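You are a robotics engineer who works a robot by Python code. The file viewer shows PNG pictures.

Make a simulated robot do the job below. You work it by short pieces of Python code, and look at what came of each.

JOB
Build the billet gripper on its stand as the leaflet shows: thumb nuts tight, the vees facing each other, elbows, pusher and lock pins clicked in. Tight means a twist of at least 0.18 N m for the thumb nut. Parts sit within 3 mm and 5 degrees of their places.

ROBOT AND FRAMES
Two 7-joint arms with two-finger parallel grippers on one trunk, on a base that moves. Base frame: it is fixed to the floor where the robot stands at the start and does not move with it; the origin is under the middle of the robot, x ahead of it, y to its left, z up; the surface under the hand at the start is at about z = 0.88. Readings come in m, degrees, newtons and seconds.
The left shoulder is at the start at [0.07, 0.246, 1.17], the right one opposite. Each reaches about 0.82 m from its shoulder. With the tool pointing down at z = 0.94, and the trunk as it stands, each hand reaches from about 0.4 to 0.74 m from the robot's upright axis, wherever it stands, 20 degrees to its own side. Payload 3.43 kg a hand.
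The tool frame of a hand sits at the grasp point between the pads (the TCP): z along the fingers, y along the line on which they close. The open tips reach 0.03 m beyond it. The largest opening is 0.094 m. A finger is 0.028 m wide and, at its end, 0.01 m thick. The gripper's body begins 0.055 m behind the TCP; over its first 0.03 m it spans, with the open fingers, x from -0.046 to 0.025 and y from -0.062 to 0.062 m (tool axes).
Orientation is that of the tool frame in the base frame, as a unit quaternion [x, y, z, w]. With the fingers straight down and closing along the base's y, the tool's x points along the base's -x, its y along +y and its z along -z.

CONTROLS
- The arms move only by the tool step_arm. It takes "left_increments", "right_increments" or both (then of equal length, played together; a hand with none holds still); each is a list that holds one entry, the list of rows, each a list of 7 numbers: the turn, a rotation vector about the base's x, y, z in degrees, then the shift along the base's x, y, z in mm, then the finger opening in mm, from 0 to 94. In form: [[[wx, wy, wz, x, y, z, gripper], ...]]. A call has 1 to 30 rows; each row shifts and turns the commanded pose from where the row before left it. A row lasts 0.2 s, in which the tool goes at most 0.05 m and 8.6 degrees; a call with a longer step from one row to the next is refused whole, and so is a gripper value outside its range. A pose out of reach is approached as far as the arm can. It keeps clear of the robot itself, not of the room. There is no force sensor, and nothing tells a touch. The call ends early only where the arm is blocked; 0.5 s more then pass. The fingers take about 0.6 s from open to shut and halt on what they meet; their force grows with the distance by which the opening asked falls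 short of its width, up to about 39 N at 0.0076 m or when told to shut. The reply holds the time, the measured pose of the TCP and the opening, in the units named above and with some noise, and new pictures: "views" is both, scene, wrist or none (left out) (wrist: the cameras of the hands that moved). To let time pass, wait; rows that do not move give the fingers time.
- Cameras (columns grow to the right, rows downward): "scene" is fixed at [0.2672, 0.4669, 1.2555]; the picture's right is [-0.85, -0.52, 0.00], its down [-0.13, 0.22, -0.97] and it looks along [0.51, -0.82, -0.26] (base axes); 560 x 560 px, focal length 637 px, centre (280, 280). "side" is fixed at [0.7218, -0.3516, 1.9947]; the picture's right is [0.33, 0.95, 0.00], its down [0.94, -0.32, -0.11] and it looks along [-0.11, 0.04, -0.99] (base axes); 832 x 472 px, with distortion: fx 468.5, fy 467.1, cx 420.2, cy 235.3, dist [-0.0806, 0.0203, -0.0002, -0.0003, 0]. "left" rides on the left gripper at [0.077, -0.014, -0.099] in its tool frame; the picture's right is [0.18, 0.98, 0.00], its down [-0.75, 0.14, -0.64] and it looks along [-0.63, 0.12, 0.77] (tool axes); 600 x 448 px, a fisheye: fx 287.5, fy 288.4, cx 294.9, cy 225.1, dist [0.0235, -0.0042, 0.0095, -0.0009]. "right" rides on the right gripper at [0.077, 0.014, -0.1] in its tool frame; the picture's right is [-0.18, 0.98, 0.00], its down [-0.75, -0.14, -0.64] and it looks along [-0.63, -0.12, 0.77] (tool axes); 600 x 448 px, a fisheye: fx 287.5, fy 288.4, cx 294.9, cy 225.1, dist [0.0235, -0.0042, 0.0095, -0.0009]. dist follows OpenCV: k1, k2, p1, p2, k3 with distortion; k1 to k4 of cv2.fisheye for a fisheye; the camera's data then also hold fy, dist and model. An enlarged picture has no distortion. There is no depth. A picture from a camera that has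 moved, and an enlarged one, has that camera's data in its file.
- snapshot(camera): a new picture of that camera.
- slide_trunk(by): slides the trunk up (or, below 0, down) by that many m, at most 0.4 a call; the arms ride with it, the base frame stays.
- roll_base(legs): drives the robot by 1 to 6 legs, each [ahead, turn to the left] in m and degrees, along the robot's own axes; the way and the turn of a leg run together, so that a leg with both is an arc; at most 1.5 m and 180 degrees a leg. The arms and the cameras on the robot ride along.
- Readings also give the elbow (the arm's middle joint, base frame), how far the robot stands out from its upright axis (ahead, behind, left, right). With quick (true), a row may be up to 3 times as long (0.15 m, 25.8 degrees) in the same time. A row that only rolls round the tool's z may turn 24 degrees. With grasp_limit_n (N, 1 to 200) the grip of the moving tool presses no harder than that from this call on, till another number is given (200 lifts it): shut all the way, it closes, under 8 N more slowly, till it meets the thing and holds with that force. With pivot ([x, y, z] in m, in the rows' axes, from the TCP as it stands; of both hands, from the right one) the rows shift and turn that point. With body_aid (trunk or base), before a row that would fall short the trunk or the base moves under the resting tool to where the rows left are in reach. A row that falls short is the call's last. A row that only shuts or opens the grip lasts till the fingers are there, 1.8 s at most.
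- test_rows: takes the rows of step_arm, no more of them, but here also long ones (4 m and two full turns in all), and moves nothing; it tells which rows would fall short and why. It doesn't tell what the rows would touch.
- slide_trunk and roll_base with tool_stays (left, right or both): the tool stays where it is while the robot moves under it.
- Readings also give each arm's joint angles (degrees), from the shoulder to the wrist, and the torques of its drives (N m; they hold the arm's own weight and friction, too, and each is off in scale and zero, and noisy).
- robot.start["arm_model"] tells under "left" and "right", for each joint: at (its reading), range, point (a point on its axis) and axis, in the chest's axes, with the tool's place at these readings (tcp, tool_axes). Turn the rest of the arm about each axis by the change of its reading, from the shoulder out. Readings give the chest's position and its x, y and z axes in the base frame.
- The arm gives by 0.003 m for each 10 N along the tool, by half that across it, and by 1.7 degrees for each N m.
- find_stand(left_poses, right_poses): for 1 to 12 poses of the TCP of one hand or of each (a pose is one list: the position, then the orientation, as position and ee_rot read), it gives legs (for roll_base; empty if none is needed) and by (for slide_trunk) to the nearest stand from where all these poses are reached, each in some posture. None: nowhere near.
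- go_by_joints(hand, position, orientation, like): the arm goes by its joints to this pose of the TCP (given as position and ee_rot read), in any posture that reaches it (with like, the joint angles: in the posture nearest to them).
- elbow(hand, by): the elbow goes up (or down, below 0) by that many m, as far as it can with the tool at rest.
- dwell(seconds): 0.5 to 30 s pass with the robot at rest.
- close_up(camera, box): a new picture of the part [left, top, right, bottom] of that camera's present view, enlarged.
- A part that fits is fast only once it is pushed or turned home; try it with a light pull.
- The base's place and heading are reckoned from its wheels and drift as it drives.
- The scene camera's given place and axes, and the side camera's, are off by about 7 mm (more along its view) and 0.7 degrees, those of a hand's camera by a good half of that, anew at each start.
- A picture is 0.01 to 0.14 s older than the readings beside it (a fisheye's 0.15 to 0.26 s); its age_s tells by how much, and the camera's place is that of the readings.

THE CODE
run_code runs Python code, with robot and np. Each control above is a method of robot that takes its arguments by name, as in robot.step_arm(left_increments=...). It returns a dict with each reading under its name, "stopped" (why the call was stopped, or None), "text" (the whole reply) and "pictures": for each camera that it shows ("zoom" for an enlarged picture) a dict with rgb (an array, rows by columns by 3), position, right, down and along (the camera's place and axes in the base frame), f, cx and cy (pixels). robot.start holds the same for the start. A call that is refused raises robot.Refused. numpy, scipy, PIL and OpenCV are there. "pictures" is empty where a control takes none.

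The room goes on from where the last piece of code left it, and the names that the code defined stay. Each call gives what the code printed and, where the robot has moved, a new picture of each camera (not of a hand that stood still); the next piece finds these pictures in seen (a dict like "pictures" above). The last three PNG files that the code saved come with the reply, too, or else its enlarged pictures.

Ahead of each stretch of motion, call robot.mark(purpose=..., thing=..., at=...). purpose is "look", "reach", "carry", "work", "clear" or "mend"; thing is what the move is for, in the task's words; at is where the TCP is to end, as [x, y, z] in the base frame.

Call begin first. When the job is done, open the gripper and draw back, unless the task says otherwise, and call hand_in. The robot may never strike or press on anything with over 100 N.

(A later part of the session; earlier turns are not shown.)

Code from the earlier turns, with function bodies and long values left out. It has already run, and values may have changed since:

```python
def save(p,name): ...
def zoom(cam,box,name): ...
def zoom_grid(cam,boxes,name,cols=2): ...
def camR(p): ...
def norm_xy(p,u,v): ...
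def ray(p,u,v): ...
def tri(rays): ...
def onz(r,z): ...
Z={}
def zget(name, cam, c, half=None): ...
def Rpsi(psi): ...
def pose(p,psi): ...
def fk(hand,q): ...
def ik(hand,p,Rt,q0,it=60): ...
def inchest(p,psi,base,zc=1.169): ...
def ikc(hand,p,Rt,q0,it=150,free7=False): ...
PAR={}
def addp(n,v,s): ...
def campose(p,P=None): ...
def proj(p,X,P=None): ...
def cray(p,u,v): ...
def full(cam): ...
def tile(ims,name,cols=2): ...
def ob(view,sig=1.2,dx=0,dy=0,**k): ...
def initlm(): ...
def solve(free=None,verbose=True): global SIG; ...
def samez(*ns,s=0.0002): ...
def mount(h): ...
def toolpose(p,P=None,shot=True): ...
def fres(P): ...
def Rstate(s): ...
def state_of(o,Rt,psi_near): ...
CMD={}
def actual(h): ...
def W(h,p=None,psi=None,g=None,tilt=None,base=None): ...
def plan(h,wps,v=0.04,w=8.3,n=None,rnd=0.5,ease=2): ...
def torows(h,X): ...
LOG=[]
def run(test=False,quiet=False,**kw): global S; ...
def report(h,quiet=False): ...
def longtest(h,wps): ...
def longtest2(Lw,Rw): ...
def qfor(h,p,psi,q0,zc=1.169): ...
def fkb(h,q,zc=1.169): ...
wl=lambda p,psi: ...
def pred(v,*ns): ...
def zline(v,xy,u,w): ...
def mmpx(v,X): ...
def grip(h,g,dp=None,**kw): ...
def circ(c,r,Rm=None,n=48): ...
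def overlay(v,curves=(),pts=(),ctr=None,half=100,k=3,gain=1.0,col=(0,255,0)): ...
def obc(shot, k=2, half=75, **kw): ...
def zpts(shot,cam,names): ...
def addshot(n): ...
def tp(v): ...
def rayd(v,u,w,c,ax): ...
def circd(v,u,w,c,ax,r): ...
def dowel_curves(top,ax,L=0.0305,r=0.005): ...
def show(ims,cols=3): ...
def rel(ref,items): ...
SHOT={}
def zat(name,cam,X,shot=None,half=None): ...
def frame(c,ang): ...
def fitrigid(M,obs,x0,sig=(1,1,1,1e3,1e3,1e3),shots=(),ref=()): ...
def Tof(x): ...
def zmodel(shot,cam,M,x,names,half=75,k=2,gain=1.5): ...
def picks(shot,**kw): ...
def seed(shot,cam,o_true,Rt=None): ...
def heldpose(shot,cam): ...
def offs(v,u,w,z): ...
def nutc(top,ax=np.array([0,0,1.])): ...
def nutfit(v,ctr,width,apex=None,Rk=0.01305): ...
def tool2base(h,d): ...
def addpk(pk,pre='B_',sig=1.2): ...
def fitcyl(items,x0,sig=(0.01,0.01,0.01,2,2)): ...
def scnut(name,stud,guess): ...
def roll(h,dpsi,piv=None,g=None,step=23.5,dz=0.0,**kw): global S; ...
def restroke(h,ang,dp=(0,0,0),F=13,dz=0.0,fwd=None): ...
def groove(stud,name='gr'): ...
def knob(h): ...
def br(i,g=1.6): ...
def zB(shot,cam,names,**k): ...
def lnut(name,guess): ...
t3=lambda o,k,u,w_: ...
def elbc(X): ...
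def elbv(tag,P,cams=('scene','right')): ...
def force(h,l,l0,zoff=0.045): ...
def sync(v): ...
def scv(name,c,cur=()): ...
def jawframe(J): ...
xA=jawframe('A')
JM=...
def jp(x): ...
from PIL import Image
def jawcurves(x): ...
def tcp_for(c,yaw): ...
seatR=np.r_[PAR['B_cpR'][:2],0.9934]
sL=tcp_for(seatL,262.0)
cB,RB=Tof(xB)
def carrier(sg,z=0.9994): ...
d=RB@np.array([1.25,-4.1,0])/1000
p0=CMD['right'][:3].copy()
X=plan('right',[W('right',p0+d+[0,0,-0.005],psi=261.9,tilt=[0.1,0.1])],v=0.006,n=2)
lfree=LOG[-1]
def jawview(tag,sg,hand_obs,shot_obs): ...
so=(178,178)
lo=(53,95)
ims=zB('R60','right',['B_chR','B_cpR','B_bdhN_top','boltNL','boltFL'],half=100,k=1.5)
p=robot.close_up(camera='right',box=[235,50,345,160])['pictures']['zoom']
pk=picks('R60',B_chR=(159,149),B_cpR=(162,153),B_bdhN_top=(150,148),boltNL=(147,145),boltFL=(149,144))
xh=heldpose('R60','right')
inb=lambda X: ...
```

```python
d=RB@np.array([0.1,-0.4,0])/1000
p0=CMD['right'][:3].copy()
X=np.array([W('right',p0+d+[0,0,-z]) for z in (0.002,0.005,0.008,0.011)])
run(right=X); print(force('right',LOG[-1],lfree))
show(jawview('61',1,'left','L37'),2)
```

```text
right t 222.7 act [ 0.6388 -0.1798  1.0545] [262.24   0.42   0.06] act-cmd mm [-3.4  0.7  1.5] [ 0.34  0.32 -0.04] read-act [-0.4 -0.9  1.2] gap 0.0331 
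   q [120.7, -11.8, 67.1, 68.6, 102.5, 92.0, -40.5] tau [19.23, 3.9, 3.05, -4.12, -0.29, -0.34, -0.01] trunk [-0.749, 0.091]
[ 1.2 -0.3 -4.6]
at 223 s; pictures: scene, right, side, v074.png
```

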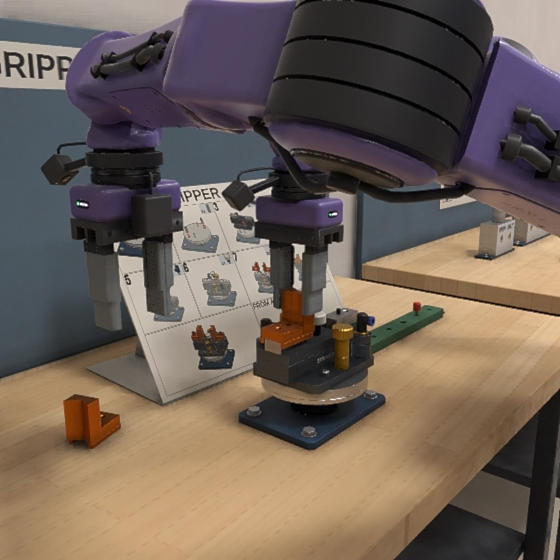

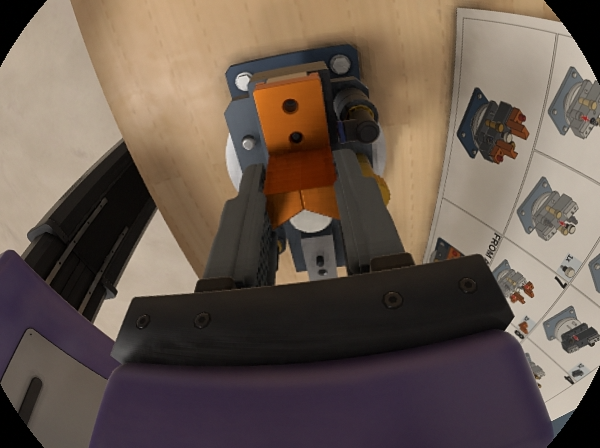

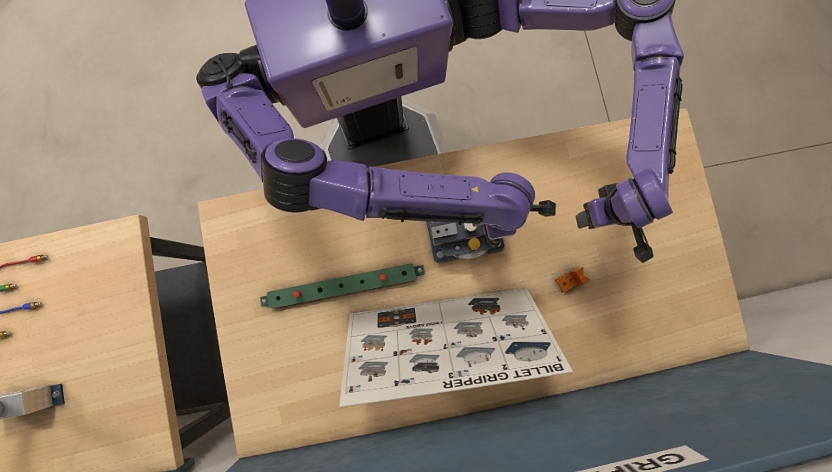

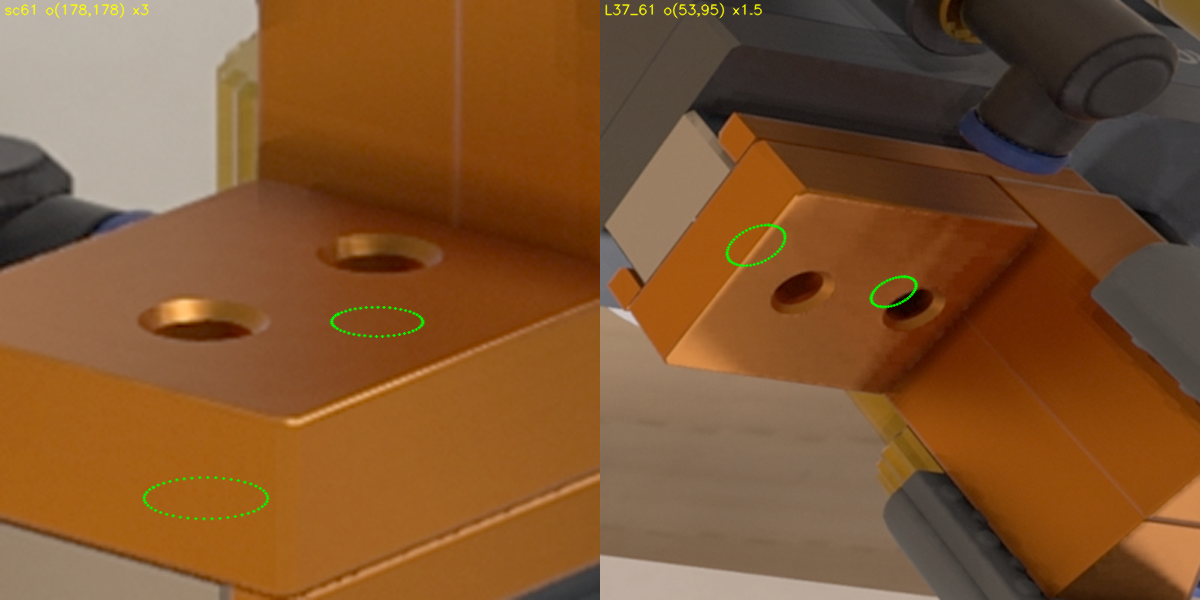

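```python
so=(178,178); lo=(53,95)
for n,sp,lp in [('ho',(204,319),(802-600,292)),('hi',(380,252),(914-600,309))]:
    Xn=rel(PAR['B_chL'],[('sc61',None,t3(so,3,*sp)),('L37_61',None,t3(lo,1.5,*lp))]); print(n,Xn, 'in body',inb(Xn)); PAR['JL_'+n]=Xn
# true right TCP now
trueR=np.array([sL[0],sL[1],1.0555]); print('cmd',CMD['right'],'true',trueR)
c,R=Tof(xA); gA=c+R@[0.018,0,0.0624]; print(gA, PAR['pin1'],PAR['pin2'])
tp('L37_61'); print(CMD['left'])
r0=CMD['right']
Rw=[W('right',r0[:3]+[0,0,0.045],g=46),W('right',[0.646,-0.5,1.10],g=40),W('right',[0.646,-0.631,0.964],g=34),W('right',[0.646,-0.631,0.938],g=34),W('right',[0.646,-0.631,1.0],g=34)]
Lw=[W('left',gA+[0,0,0.1],psi=100.5,g=56),W('left',gA+[0,0,0.038],psi=100.5,g=56),W('left',gA,psi=100.5,g=56),W('left',gA+[0,0,0.1],psi=100.5,g=56),W('left',[0.628,-0.2486,1.13],psi=82),W('left',[0.628,-0.2486,1.053],psi=82)]
longtest2(Lw,Rw)
longtest('right',[W('right',r0[:3]+[0,0,0.045],g=46),W('right',[0.646,-0.145,1.10]),W('right',[0.646,-0.145,1.035]),W('right',[0.646,-0.145,1.10]),W('right',[0.627,-0.284,1.10]),W('right',[0.627,-0.284,1.035])])
```

```text
rel mm [ 0.7 -0.6 11.6] miss [0.34 0.34]
ho [ 0.6429 -0.146   1.0108] in body [69.66 -0.68 72.61]
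rel mm [ -1.8 -18.6  11.6] miss [0.29 0.29]
hi [ 0.6404 -0.164   1.0107] in body [51.51 -0.7  72.58]
cmd [  0.6422  -0.1806   1.053  261.9      0.1      0.1      0.    ] true [ 0.6375 -0.1813  1.0555]
[ 0.8206 -0.0012  0.9417] [ 0.6731 -0.4331  0.9199] [ 0.6459 -0.6316  0.9199]
L37_61 tool [0.7085 0.0191 1.0849] [171.71  -0.38  -0.05] vs camera reading mm [-3.4  0.1 -0.5]
[  0.71    0.02    1.085 172.      0.      0.     50.   ]
every row is in reach
every row is in reach
at 223 s; pictures: scene, side
```

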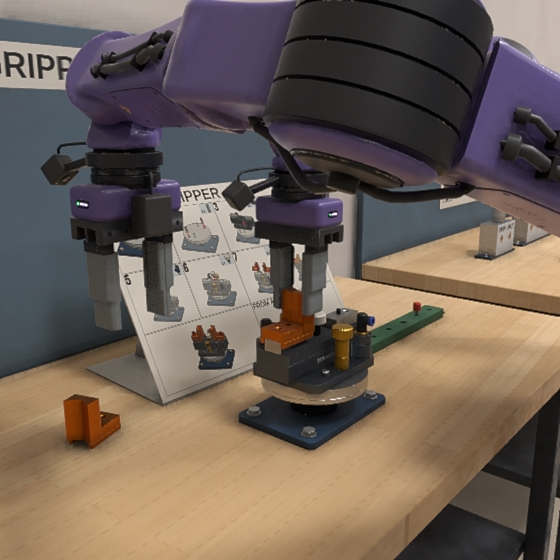

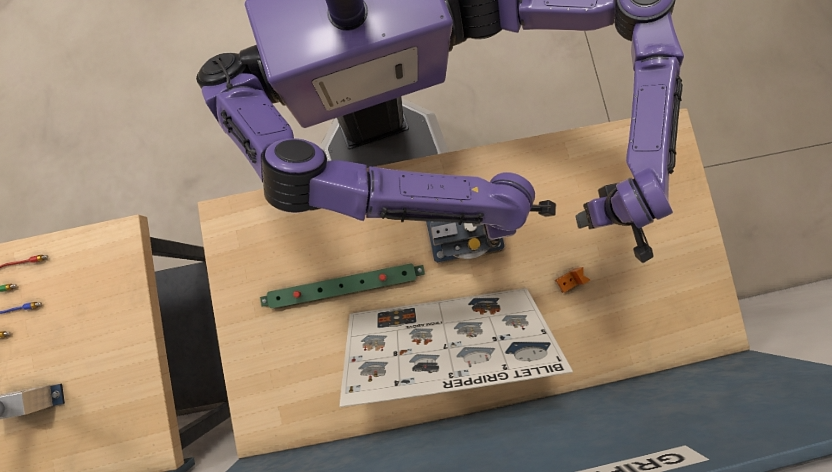

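```python
r0=CMD['right'].copy()
up=r0[:3]+[-0.002,-0.012,0.045]
robot.mark(purpose='clear',thing='first vee jaw',at=(up-[0.004,0,0]).round(4).tolist())
X=np.array([W('right',r0[:3]+[0,0,0.001],g=40),W('right',r0[:3]+[0,0,0.002],g=48),W('right',r0[:3]+[0,0,0.010],g=48),W('right',r0[:3]+[0,-0.002,0.028],g=48),W('right',up,g=48)])
run(right=X,quiet=True)
sync('L37_61')
robot.mark(purpose='reach',thing='second vee jaw',at=gA.round(4).tolist())
p2=np.r_[PAR['pin2'][:2],0.964]
XR=plan('right',[W('right',[0.635,-0.36,1.10],g=42,tilt=[0,0],psi=262),W('right',p2+[0,0.01,0.05],g=34,tilt=[0,0],psi=262),W('right',p2,g=34,tilt=[0,0],psi=262)],v=0.04,rnd=1.0)
XL=plan('left',[W('left',gA+[-0.005,0.002,0.085],psi=103,g=56),W('left',gA+[0,0,0.038],psi=100.5,g=56)],n=len(XR),rnd=1.0)
print(len(XR))
run(left=XL,right=XR,grasp_limit_n=200)
seed('L62','left',CMD['left'][:3]); seed('R62','right',CMD['right'][:3])
show(zmodel('L62','left',JM,xA,['hi','ho','tL','tR','bL','bR'],half=100,k=1.5))
P2=PAR['pin2']; zat('R62_p','right',P2-[0,0,0.01],'R62')
Image.fromarray(overlay('R62_p',[circ(P2,0.0075),circ(P2-[0,0,0.014],0.0075),circ(np.r_[P2[:2],0.8966],0.003)],ctr=P2-[0,0,0.01],half=200,k=2.5,gain=1.4)).save('a1.png')
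```

```text
L37_61 tool [0.7085 0.0191 1.0849] [171.71  -0.38  -0.05] vs camera reading mm [-3.4  0.1 -0.5]
true-cmd [-1.5 -0.9 -0.1]
15
left t 228.7 act [ 0.822  -0.0016  0.9807] [100.31  -0.11   0.01] act-cmd mm [ 1.4 -0.4  1. ] [-0.19 -0.11  0.01] read-act [-2.1 -0.9  0.8] gap 0.0554 
   q [107.6, 36.9, 57.2, 61.5, 85.3, 93.6, -89.3] tau [17.77, -2.06, 7.58, -3.76, -0.11, -0.01, -0.11] trunk [-0.749, 0.091]
right t 228.7 act [ 0.6421 -0.6313  0.9652] [261.96   0.08  -0.01] act-cmd mm [-3.8  0.2  1.2] [-0.04  0.08 -0.01] read-act [-0.2 -1.6  0.4] gap 0.0342 
   q [136.1, 60.7, 34.2, 113.8, 80.7, 82.7, -66.1] tau [18.37, -3.72, 5.45, -1.63, 0.06, 0.03, 0.01] trunk [-0.749, 0.091]
at 229 s; pictures: scene, right, left, side, v075.png, a1.png
```

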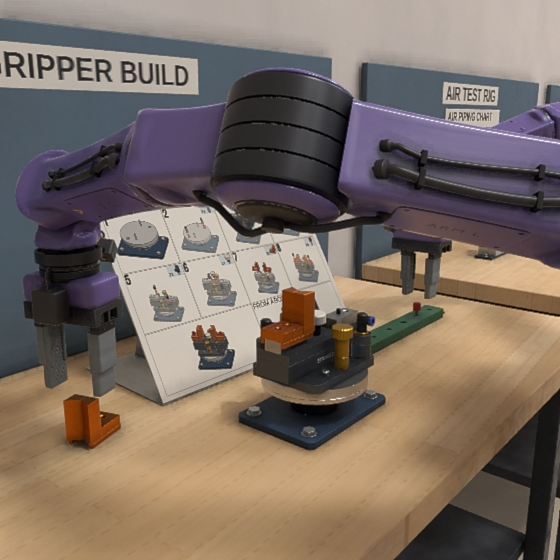

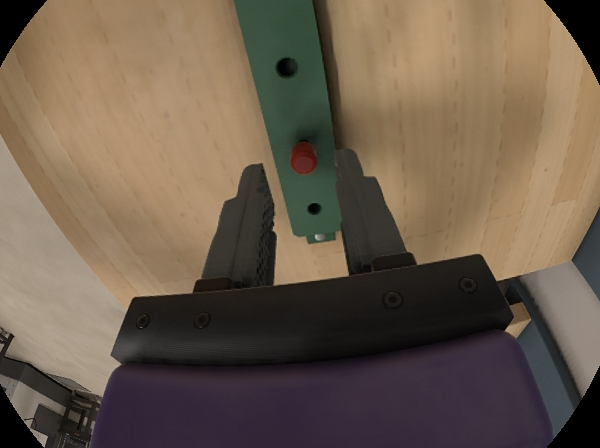

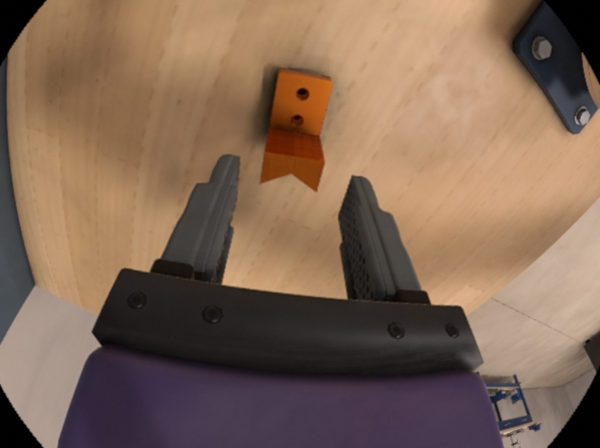

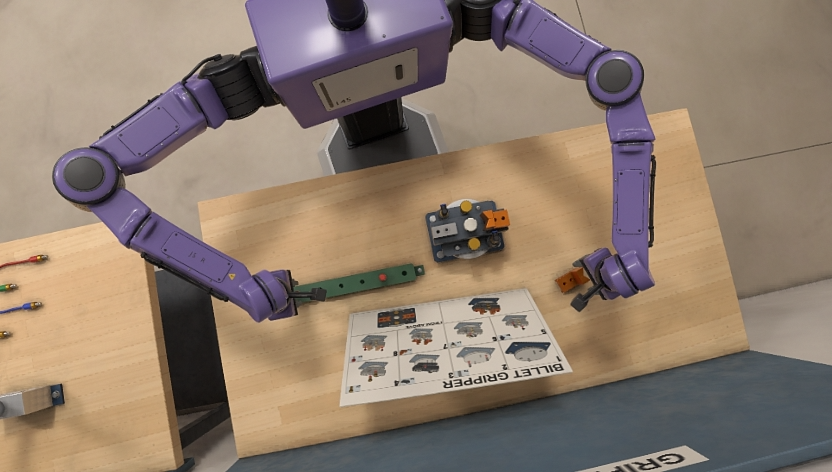

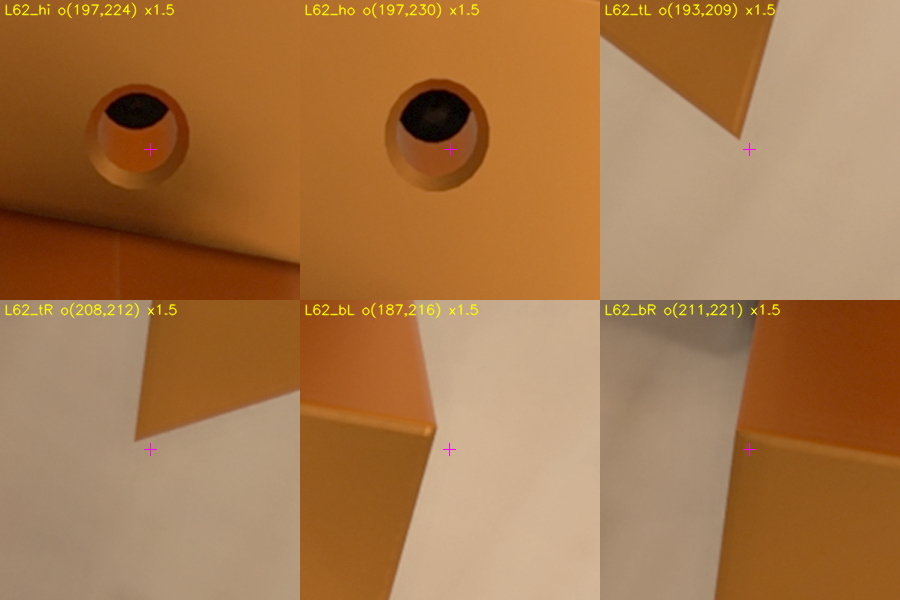

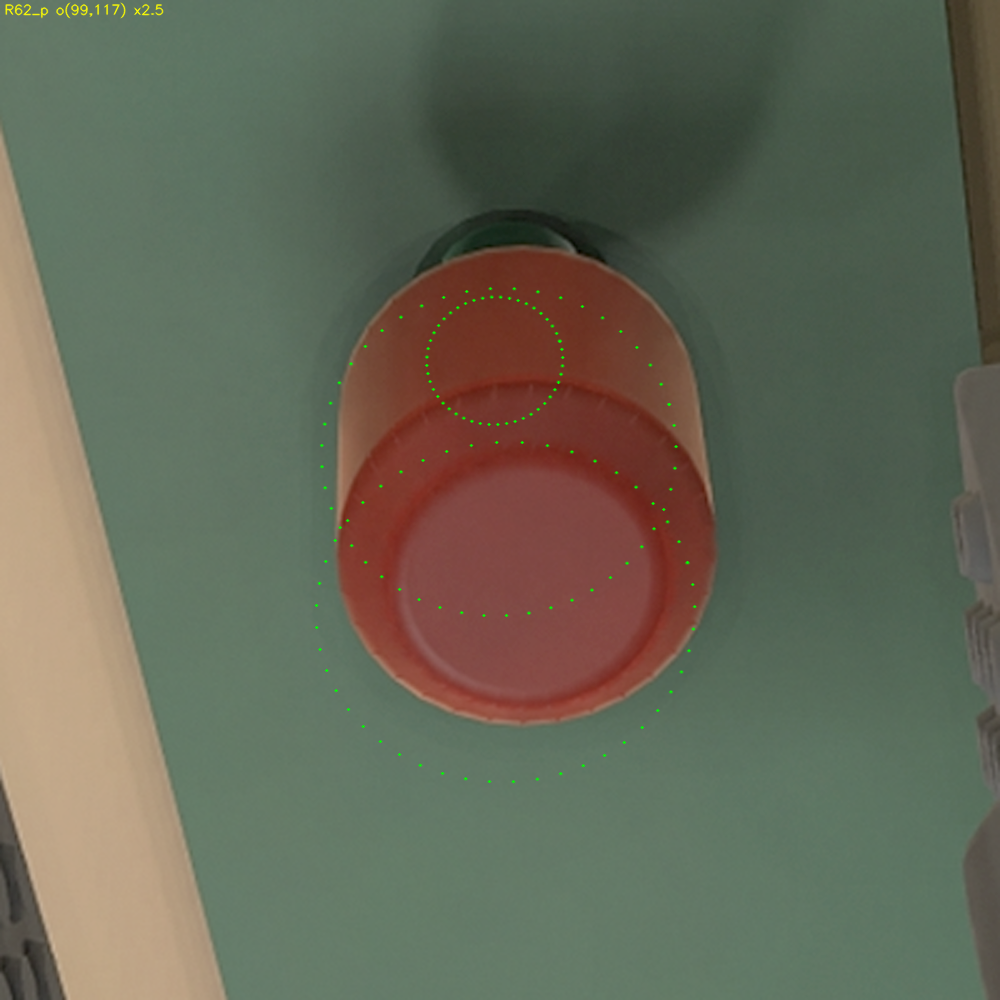

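```python
obs=picks('L62',hi=(137,137),ho=(137,135),tL=(140,140),tR=(135,141),bL=(138,126),bR=(136,128))
xf=fitrigid(JM,obs,xA,sig=(.0007,.0007,.0002,1.5,.1,.1),shots=['L62']); tp('L62_hi')
dp=offs('R62_p',*t3((99,117),2.5,527,580),0.920)
im=[]
for nm,Pn in [('s_p1',PAR['pin1']),('s_p2',PAR['pin2'])]:
    zat(nm,'scene',Pn); im.append(overlay(nm,[circ(Pn,0.0055),circ(Pn-[0,0,0.015],0.0075),circ(np.r_[Pn[:2],0.8966],0.003)],ctr=Pn,half=100,k=3,gain=1.5))
show(im,2)
```

```text
fit [ 0.8241 -0.0191  0.8793] [100.74   0.13  -0.  ] +- [0.7 0.7 0.2] [0.24 0.12 0.1 ]
 res [0.3, -0.3, 0.3, -0.5, 0.0, -2.4, 0.5, -2.1, 0.3, 4.2, -1.7, 3.6]
L62_hi tool [ 0.8195 -0.0003  0.9791] [100.32  -0.37   0.04] vs camera reading mm [-2.5  1.3 -1.6]
R62_p offset base mm [1.3 1.3 0. ] tool [1.5 1.1 0. ] tool z 0.964 mm/px 0.0984
at 229 s; pictures: v076.png
```

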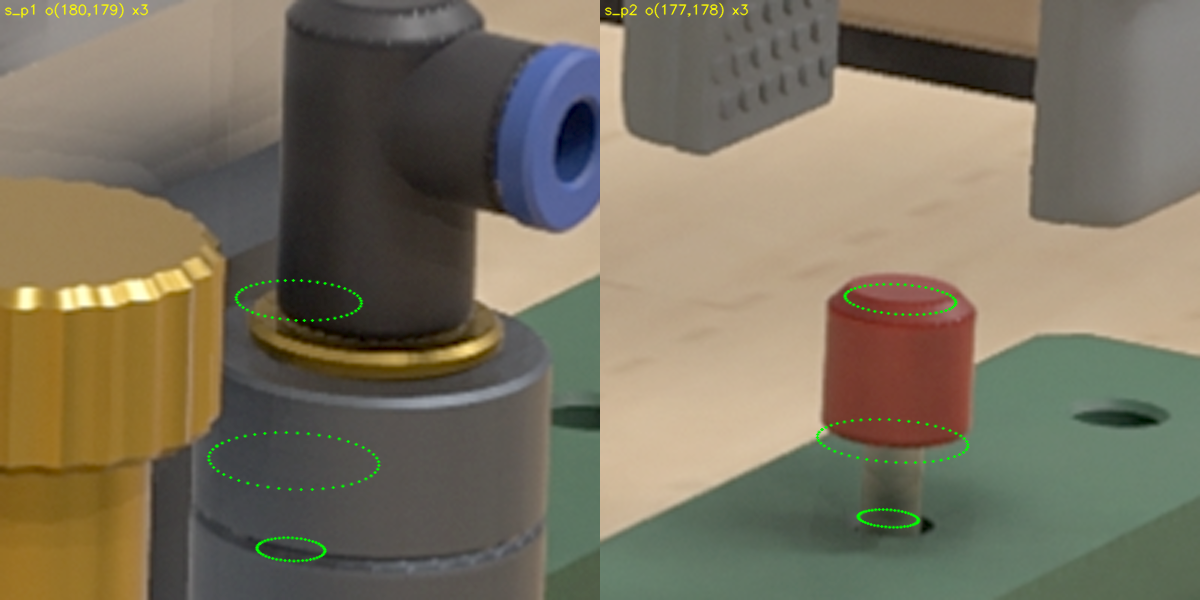

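```python
sync('L62_hi')
xA=np.r_[xf[:3],100.6,0,0]; c,R=Tof(xA); gA=c+R@[0.018,0,0.0624]
dR=tool2base('right',[0,1.5,0]); r0=CMD['right'][:3].copy()
robot.mark(purpose='reach',thing='second vee jaw',at=gA.round(4).tolist())
XL=plan('left',[W('left',gA+[0,0,0.02],psi=100.8,g=52,tilt=[0.2,0]),W('left',gA,psi=100.8,g=46,tilt=[0.2,0])],v=0.02)
XR=plan('right',[W('right',r0+dR+[0,0,-0.012],g=31),W('right',r0+dR+[0,0,-0.0247],g=26)],n=len(XL))
run(left=XL,right=XR); lfL,lfR=LOG[-2],LOG[-1]
run(left=np.array([W('left',g=0)]),right=np.array([W('right',g=0)]))
print(force('left',LOG[-2],lfL),force('right',LOG[-1],lfR))
seed('L63','left',CMD['left'][:3]); seed('R63','right',CMD['right'][:3])
ims=zmodel('L63','left',JM,xA,['hi','ho','bc','apex'],half=100,k=1.5); show(ims,4)
Pn=np.r_[CMD['right'][:3]+tool2base('right',[1.5,-0.4,0])]; Pn[2]=0.920
zat('R63_p','right',Pn-[0,0,0.01],'R63')
zat('s_p2b','scene',PAR['pin2'])
show([overlay('R63_p',[circ(Pn,0.0055)],ctr=Pn-[0,0,0.01],half=200,k=1.5,gain=1.4),overlay('s_p2b',ctr=PAR['pin2'],half=100,k=3,gain=1.5)],2)
```

```text
L62_hi tool [ 0.8195 -0.0003  0.9791] [100.32  -0.37   0.04] vs camera reading mm [-2.5  1.3 -1.6]
true-cmd [-1.1  0.9 -0.6]
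left t 230.3 act [ 0.8237 -0.0026  0.9441] [100.81   0.01  -0.15] act-cmd mm [ 2.9 -1.2  2.4] [ 0.01 -0.19 -0.15] read-act [-1.8 -0.8  0.2] gap 0.0456 
   q [103.3, 36.4, 57.8, 60.4, 85.6, 89.2, -87.0] tau [17.37, -1.92, 7.63, -3.8, 0.01, 0.09, -0.13] trunk [-0.749, 0.091]
right t 230.3 act [ 0.6441 -0.6304  0.9391] [261.97   0.13  -0.05] act-cmd mm [-3.3  1.3 -0.2] [-0.03  0.13 -0.05] read-act [-1.7 -1.5 -0. ] gap 0.0265 
   q [132.1, 59.9, 34.2, 113.2, 80.2, 78.6, -63.9] tau [18.76, -3.32, 5.35, -0.83, 0.0, 0.0, 0.06] trunk [-0.749, 0.091]
left t 231.2 act [ 0.8236 -0.0028  0.9444] [100.82  -0.01  -0.04] act-cmd mm [ 2.8 -1.4  2.7] [ 0.02 -0.21 -0.04] read-act [-1.7 -0.8  0.1] gap 0.0332 
   q [103.3, 36.3, 57.8, 60.2, 85.7, 89.4, -87.2] tau [17.44, -1.83, 7.3, -3.79, -0.08, 0.0, -0.13] trunk [-0.749, 0.091]
right t 231.2 act [ 0.6441 -0.6305  0.9391] [261.97   0.12  -0.02] act-cmd mm [-3.4  1.2 -0.2] [-0.03  0.12 -0.02] read-act [-1.7 -1.5 -0. ] gap 0.0136 
   q [132.1, 59.8, 34.2, 113.1, 80.2, 78.7, -64.0] tau [17.93, -3.92, 5.37, -1.03, 0.02, -0.12, -0.01] trunk [-0.749, 0.091]
[ 0.4  0.3 -0.6] [ 0.5  0.5 -1.1]
at 231 s; pictures: scene, right, left, side, v077.png, v078.png
```

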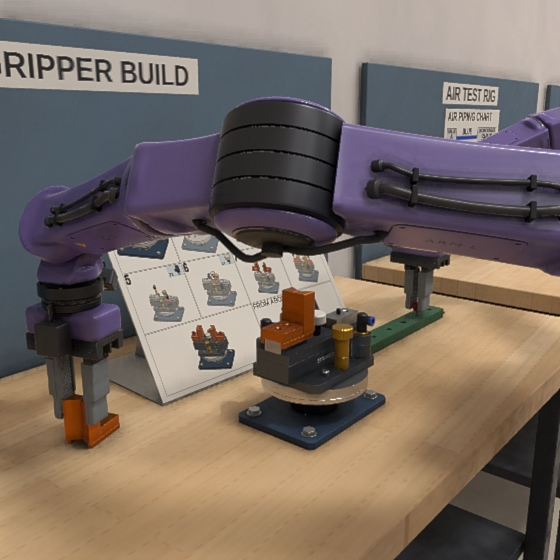

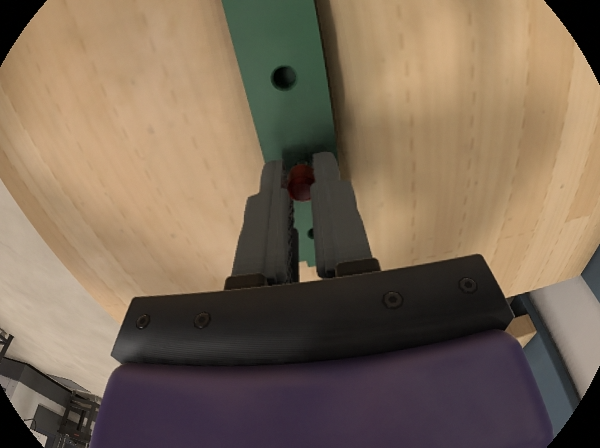

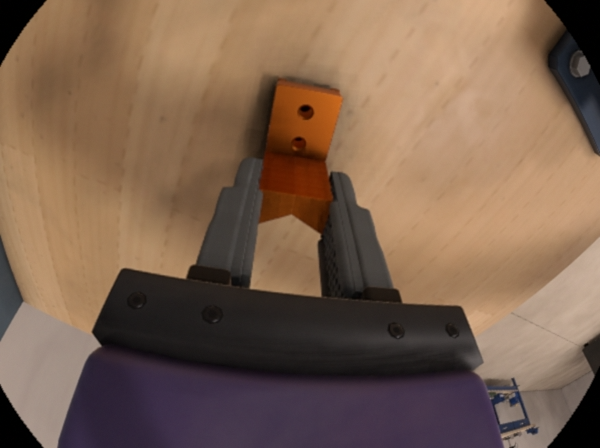

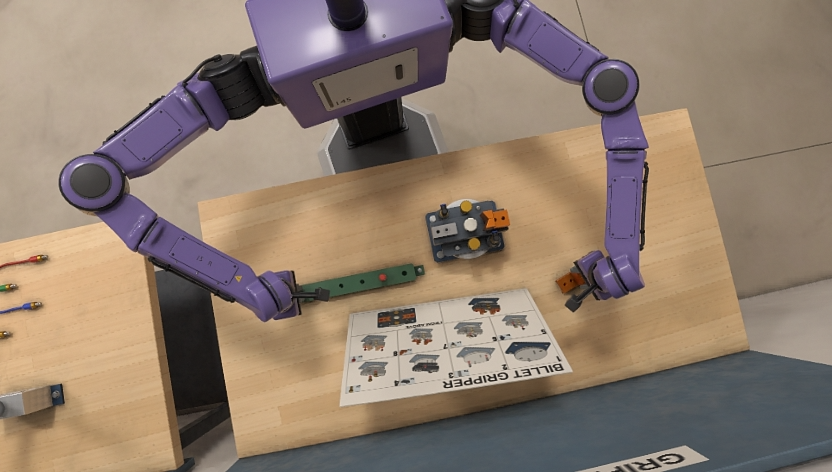

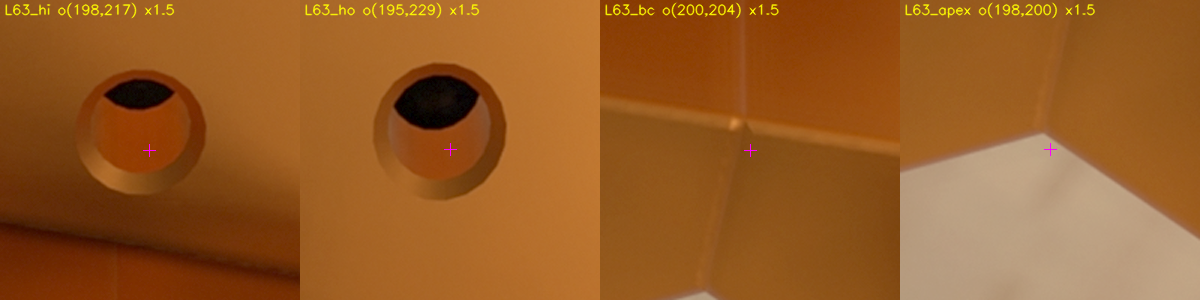

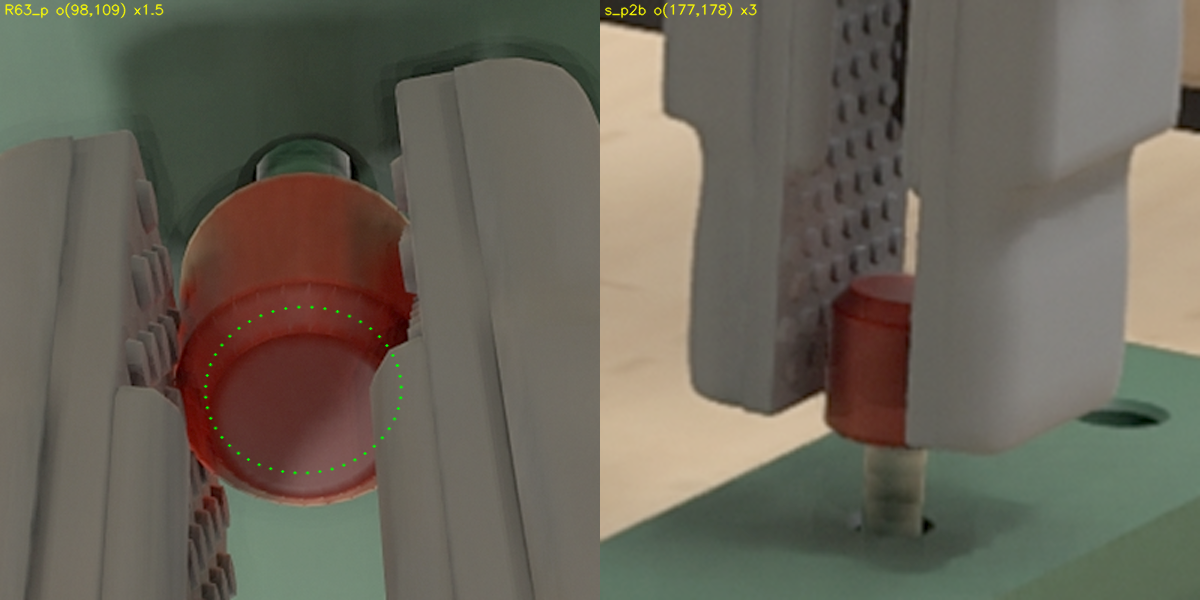

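```python
obs=picks('L63',hi=(141,132),ho=(140,131),bc=(142,123),apex=(143,133))
xh=fitrigid(JM,obs,xA,sig=(.002,.002,.001,0.5,.5,.5))
o,Rt=toolpose(Z['L63_hi']); c,R=Tof(xh)
INH=(Rt.T@(c-o),Rt.T@R); print(INH[0]*1000, INH[1].round(4)); tp('L63_hi')
sR=tcp_for(seatR,82.0); print(sR)
hov=np.array([sR[0],sR[1],sR[2]+0.0145])
l0=CMD['left'][:3].copy()
wps=[W('left',l0+[-0.002,0,0.05]),W('left',[0.76,-0.07,1.13],psi=94),W('left',[hov[0],hov[1],1.13],psi=82.0),W('left',hov,psi=82.0)]
XL=plan('left',wps,v=0.035,rnd=0.7)
print(len(XL)); print(XL[:,:4].round(3))
print(robot.test_rows(left_increments=[torows('left',XL)])['text'])
```

```text
fit [ 0.8251 -0.0198  0.8794] [100.89   0.58   0.06] +- [0.1 0.2 0.5] [0.28 0.35 0.22]
 res [-0.2, 0.9, 0.3, -0.9, 0.0, 2.1, -0.1, -2.3]
[18.8433 -0.6937 62.3379] [[-0.9999  0.0011  0.0104]
 [ 0.0011  1.      0.0002]
 [-0.0104  0.0002 -0.9999]]
L63_hi tool [ 0.8208 -0.0014  0.9417] [100.82  -0.01  -0.04] vs camera reading mm [-2.8  1.4 -2.7]
[ 0.6273 -0.247   1.0555 81.9381 -0.5874  0.0926]
17
[[  0.82   -0.001   0.953 100.8  ]
 [  0.819  -0.002   0.975 100.786]
 [  0.813  -0.008   1.005 100.117]
 [  0.801  -0.022   1.033  98.773]
 [  0.79   -0.036   1.061  97.411]
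 [  0.778  -0.049   1.088  96.049]
 [  0.765  -0.065   1.112  94.617]
 [  0.749  -0.085   1.125  93.039]
 [  0.73   -0.11    1.13   91.314]
 [  0.71   -0.136   1.13   89.519]
 [  0.691  -0.163   1.13   87.724]
 [  0.671  -0.189   1.13   85.928]
 [  0.651  -0.216   1.13   84.133]
 [  0.633  -0.239   1.126  82.554]
 [  0.627  -0.247   1.103  82.   ]
 [  0.627  -0.247   1.081  82.   ]
 [  0.627  -0.247   1.07   82.   ]]
every row is in reach
at 231 s; pictures: scene, side
```

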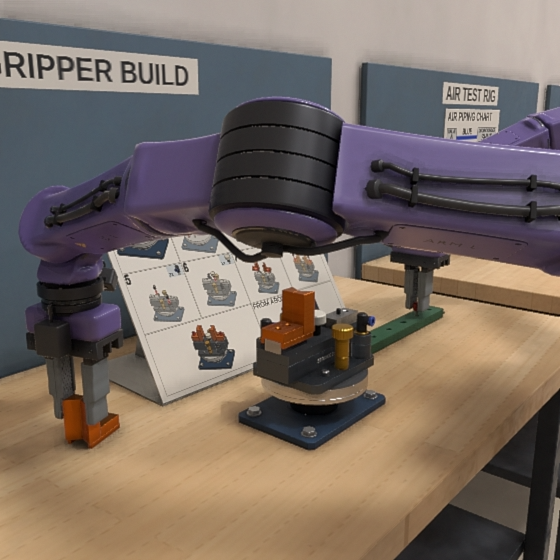

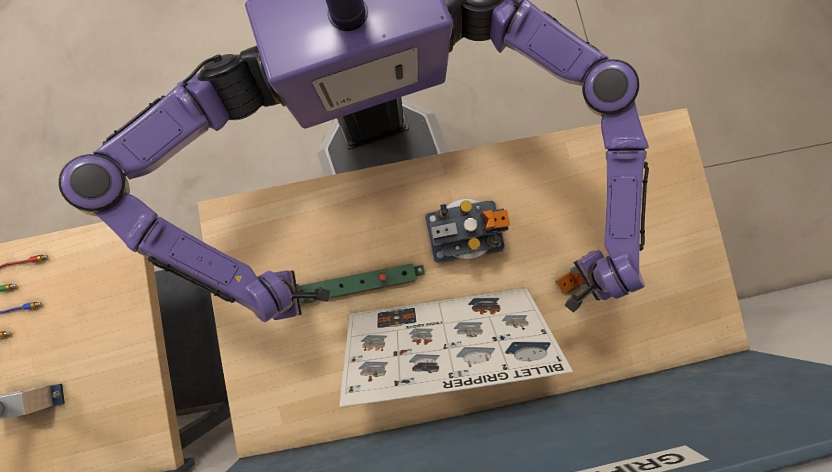

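```python
wps=[W('left',l0+[-0.002,0,0.05]),W('left',[0.76,-0.07,1.13],psi=94),W('left',[hov[0],hov[1],1.13],psi=82.0,tilt=[0,0]),W('left',hov,psi=82.0,tilt=[0,0])]
XL=plan('left',wps,v=0.035,rnd=0.7)
r0=CMD['right'][:3].copy()
XR=plan('right',[W('right',r0+[0,0,0.045]),W('right',r0+[0,0.035,0.10])],v=0.015,rnd=0.5)
print(len(XR),XR[:,:3].round(3))
robot.mark(purpose='carry',thing='second vee jaw',at=sR[:3].round(4).tolist())
run(left=XL,right=XR); lfL,lfR=LOG[-2],LOG[-1]
seed('L64','left',CMD['left'][:3])
show(zB('L64','left',['B_bdhF_top','boltNR','boltFR','B_bctr'],half=100,k=1.5),4)
def zbox(name,cam,box,shot):
    p=robot.close_up(camera=cam,box=box)['pictures']['zoom']; p['cam']=cam; p['shot']=shot
    if shot: p.update(SHOT[shot])
    Z[name]=p; return p
zbox('L64_all','left',[250,45,365,160],'L64')
Image.fromarray(overlay('L64_all',k=2,gain=1.4)).save('a1.png')
c=np.r_[PAR['B_cpR'][:2],1.012]
zat('sc64p','scene',CMD['right'][:3]-[0,0,0.04])
show([scv('sc64',c+RB@[-0.008,0,0.002],carrier(-1)),overlay('sc64p',ctr=CMD['right'][:3]-[0,0,0.04],half=100,k=3,gain=1.5)],2)
```

```text
10 [[ 0.647 -0.632  0.944]
 [ 0.647 -0.632  0.953]
 [ 0.647 -0.632  0.967]
 [ 0.647 -0.631  0.98 ]
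 [ 0.647 -0.626  0.993]
 [ 0.647 -0.619  1.004]
 [ 0.647 -0.612  1.016]
 [ 0.647 -0.604  1.028]
 [ 0.647 -0.599  1.035]
 [ 0.647 -0.597  1.039]]
left t 235.1 act [ 0.6299 -0.2483  1.0721] [81.96  0.17 -0.07] act-cmd mm [ 2.6 -1.3  2.1] [-0.04  0.17 -0.07] read-act [ 0.1  1.6 -1.8] gap 0.0332 
   q [123.7, 31.8, 69.0, 107.6, 87.2, 96.5, -58.7] tau [13.06, 0.76, 8.63, -4.25, -0.14, -0.09, -0.07] trunk [-0.749, 0.091]
right t 235.1 act [ 0.6459 -0.5958  1.0383] [261.93   0.1    0.08] act-cmd mm [-1.5  1.  -1. ] [-0.07  0.1   0.08] read-act [-1.4 -0.6  1. ] gap 0.0136 
   q [142.0, 55.4, 39.6, 113.1, 86.5, 91.4, -67.2] tau [17.61, -3.81, 5.32, -2.55, 0.05, -0.02, 0.03] trunk [-0.749, 0.091]
at 235 s; pictures: scene, right, left, side, v079.png, a1.png, v080.png
```

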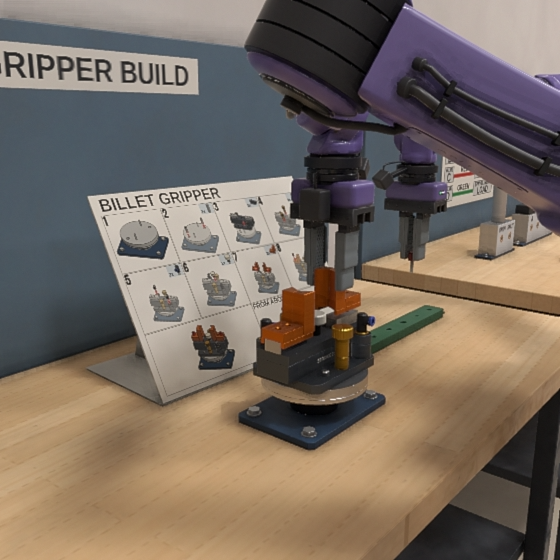

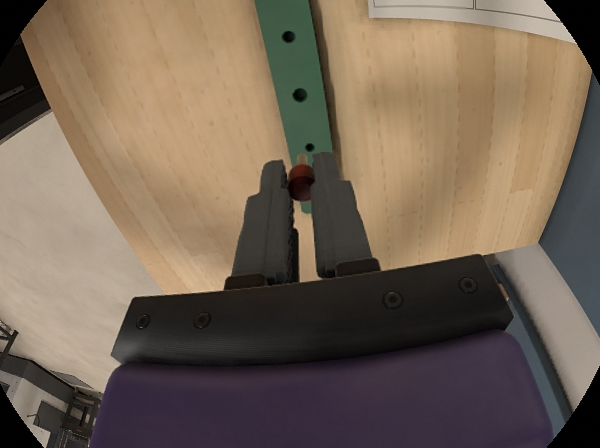

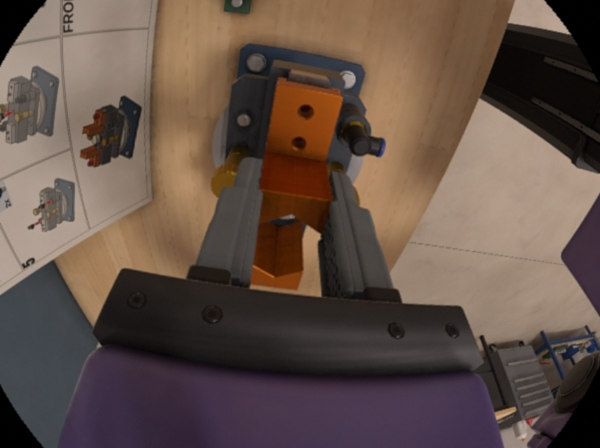

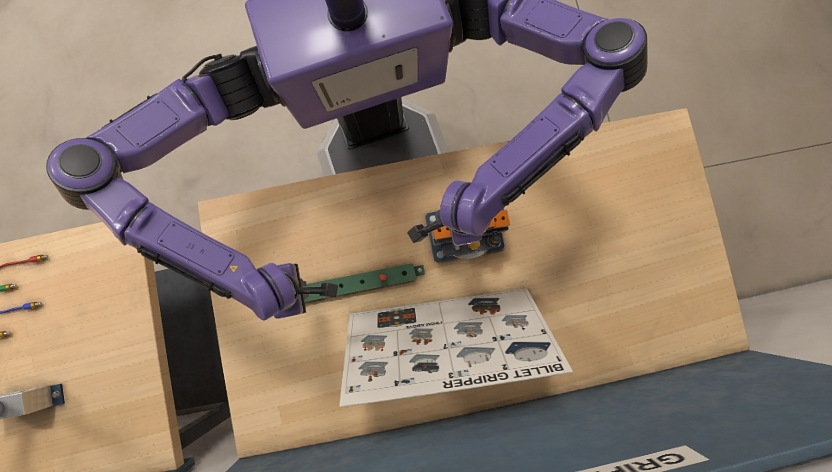

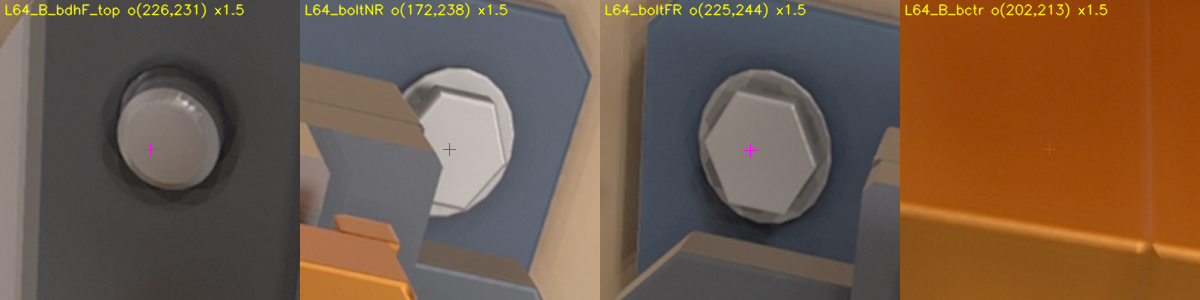

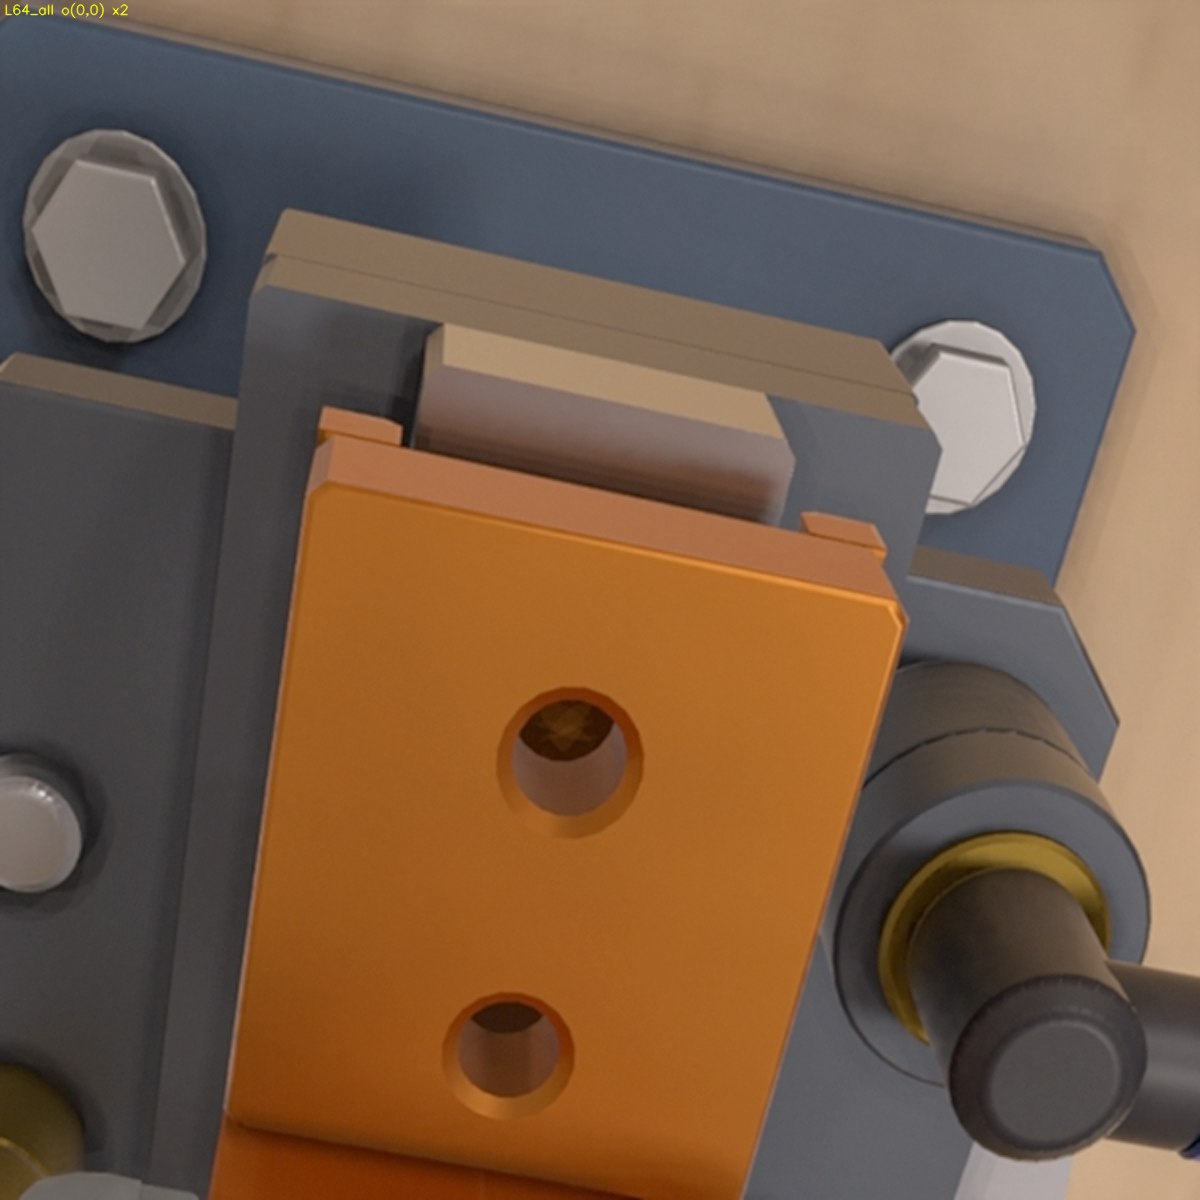

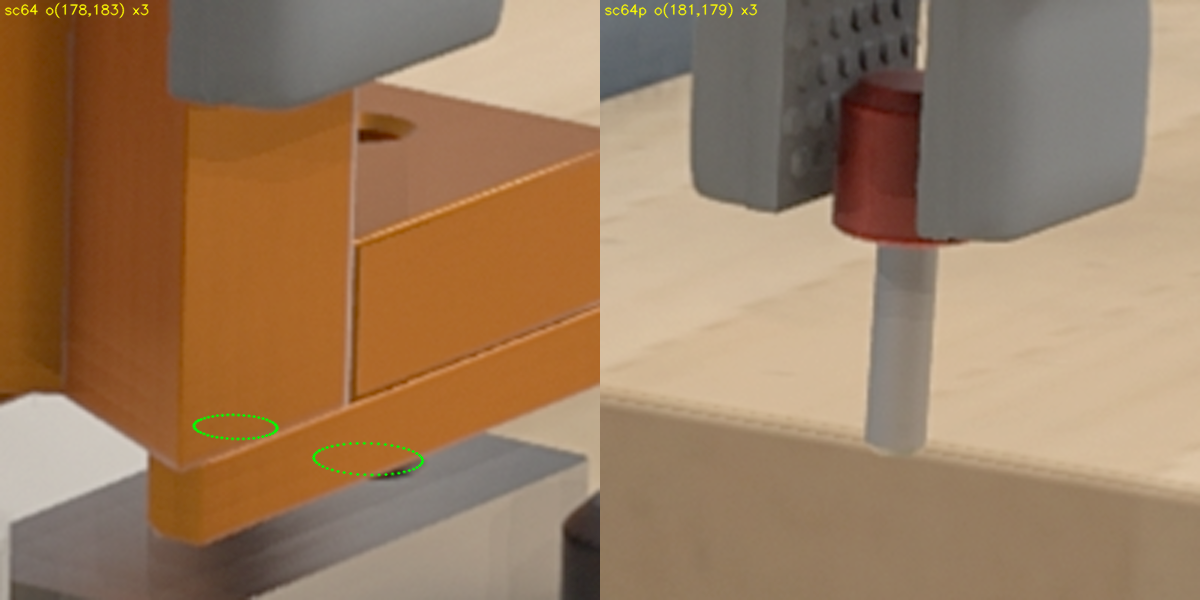

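```python
pk=picks('L64',B_bdhF_top=(168,140),boltNR=(152,151),boltFR=(161,151))
addpk(pk); solve(free=['L64'],verbose=False)
for v,n,u,w in pk: print(n,(proj(Z[v],PAR[n])-[u,w]).round(1))
tp('L64_boltNR'); xh=heldpose('L64','left'); print(xh, 'in body',inb(xh[:3]))
zb=xh[2]
for n,(u,w),z in [('skidF in',(393,420),zb),('skidN in',(806,513),zb),('skidF out',(323,408),zb),('skidN out',(874,525),zb),('carF corner',(440,366),0.9994),('carN corner',(783,437),0.9994),('carF low',(444,323),0.9852),('carN low',(765,393),0.9852),('carN side',(778,525),0.9994),('carF side',(413,445),0.9994),('ho',(570,762),zb+0.0177),('hi',(508,1055),zb+0.0177)]:
    print(n,inb(onz(cray(Z['L64_all'],u/2,w/2),z)))
c,R=Tof(xh)
T=lambda P:(np.array(P)/1000)@R.T+c
cur=[T([[8.2,17,55.6],[8.2,17,6],[28.2,17,6],[28.2,17,55.6]]),T([[8.2,17,17.7],[-29.5,17,17.7],[-29.5,17,0],[28.2,17,0]]),circ(c+R@JM['ho'],0.004)]
Tb=lambda P:(np.array(P)/1000)@RB.T+cB
cur+= [Tb([[-81,12,47],[-81,12,61.25],[-28,12,61.25]]),Tb([[-82,11,61.25],[-82,-11,61.25]])]
show([overlay('sc64',cur,ctr=np.r_[PAR['B_cpR'][:2],1.012]+RB@[-0.008,0,0.002],half=100,k=4,gain=1.5)],1)
```

```text
B_bdhF_top [-0.4  0.9]
boltNR [-0.2 -1.2]
boltFR [0.9 0.1]
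L64_boltNR tool [ 0.6285 -0.2475  1.0741] [82.07  0.13 -0.03] vs camera reading mm [-1.4  0.7  2. ]
[ 0.6266 -0.2661  1.0117 82.1301  0.7196 -0.1186] in body [-51.57  -1.26  73.58]
skidF in [-81.48 -14.15  73.58]
skidN in [-81.37  11.09  73.58]
skidF out [-81.3  -18.29  73.58]
skidN out [-81.53  15.3   73.58]
carF corner [-82.57 -11.71  61.25]
carN corner [-82.88  10.45  61.25]
carF low [-82.59 -11.63  47.05]
carN low [-82.74  10.63  47.05]
carN side [-77.88  11.54  61.25]
carF side [-77.87 -12.58  61.25]
ho [-69.84  -1.38  91.28]
hi [-51.98  -1.3   91.28]
at 235 s; pictures: v081.png
```

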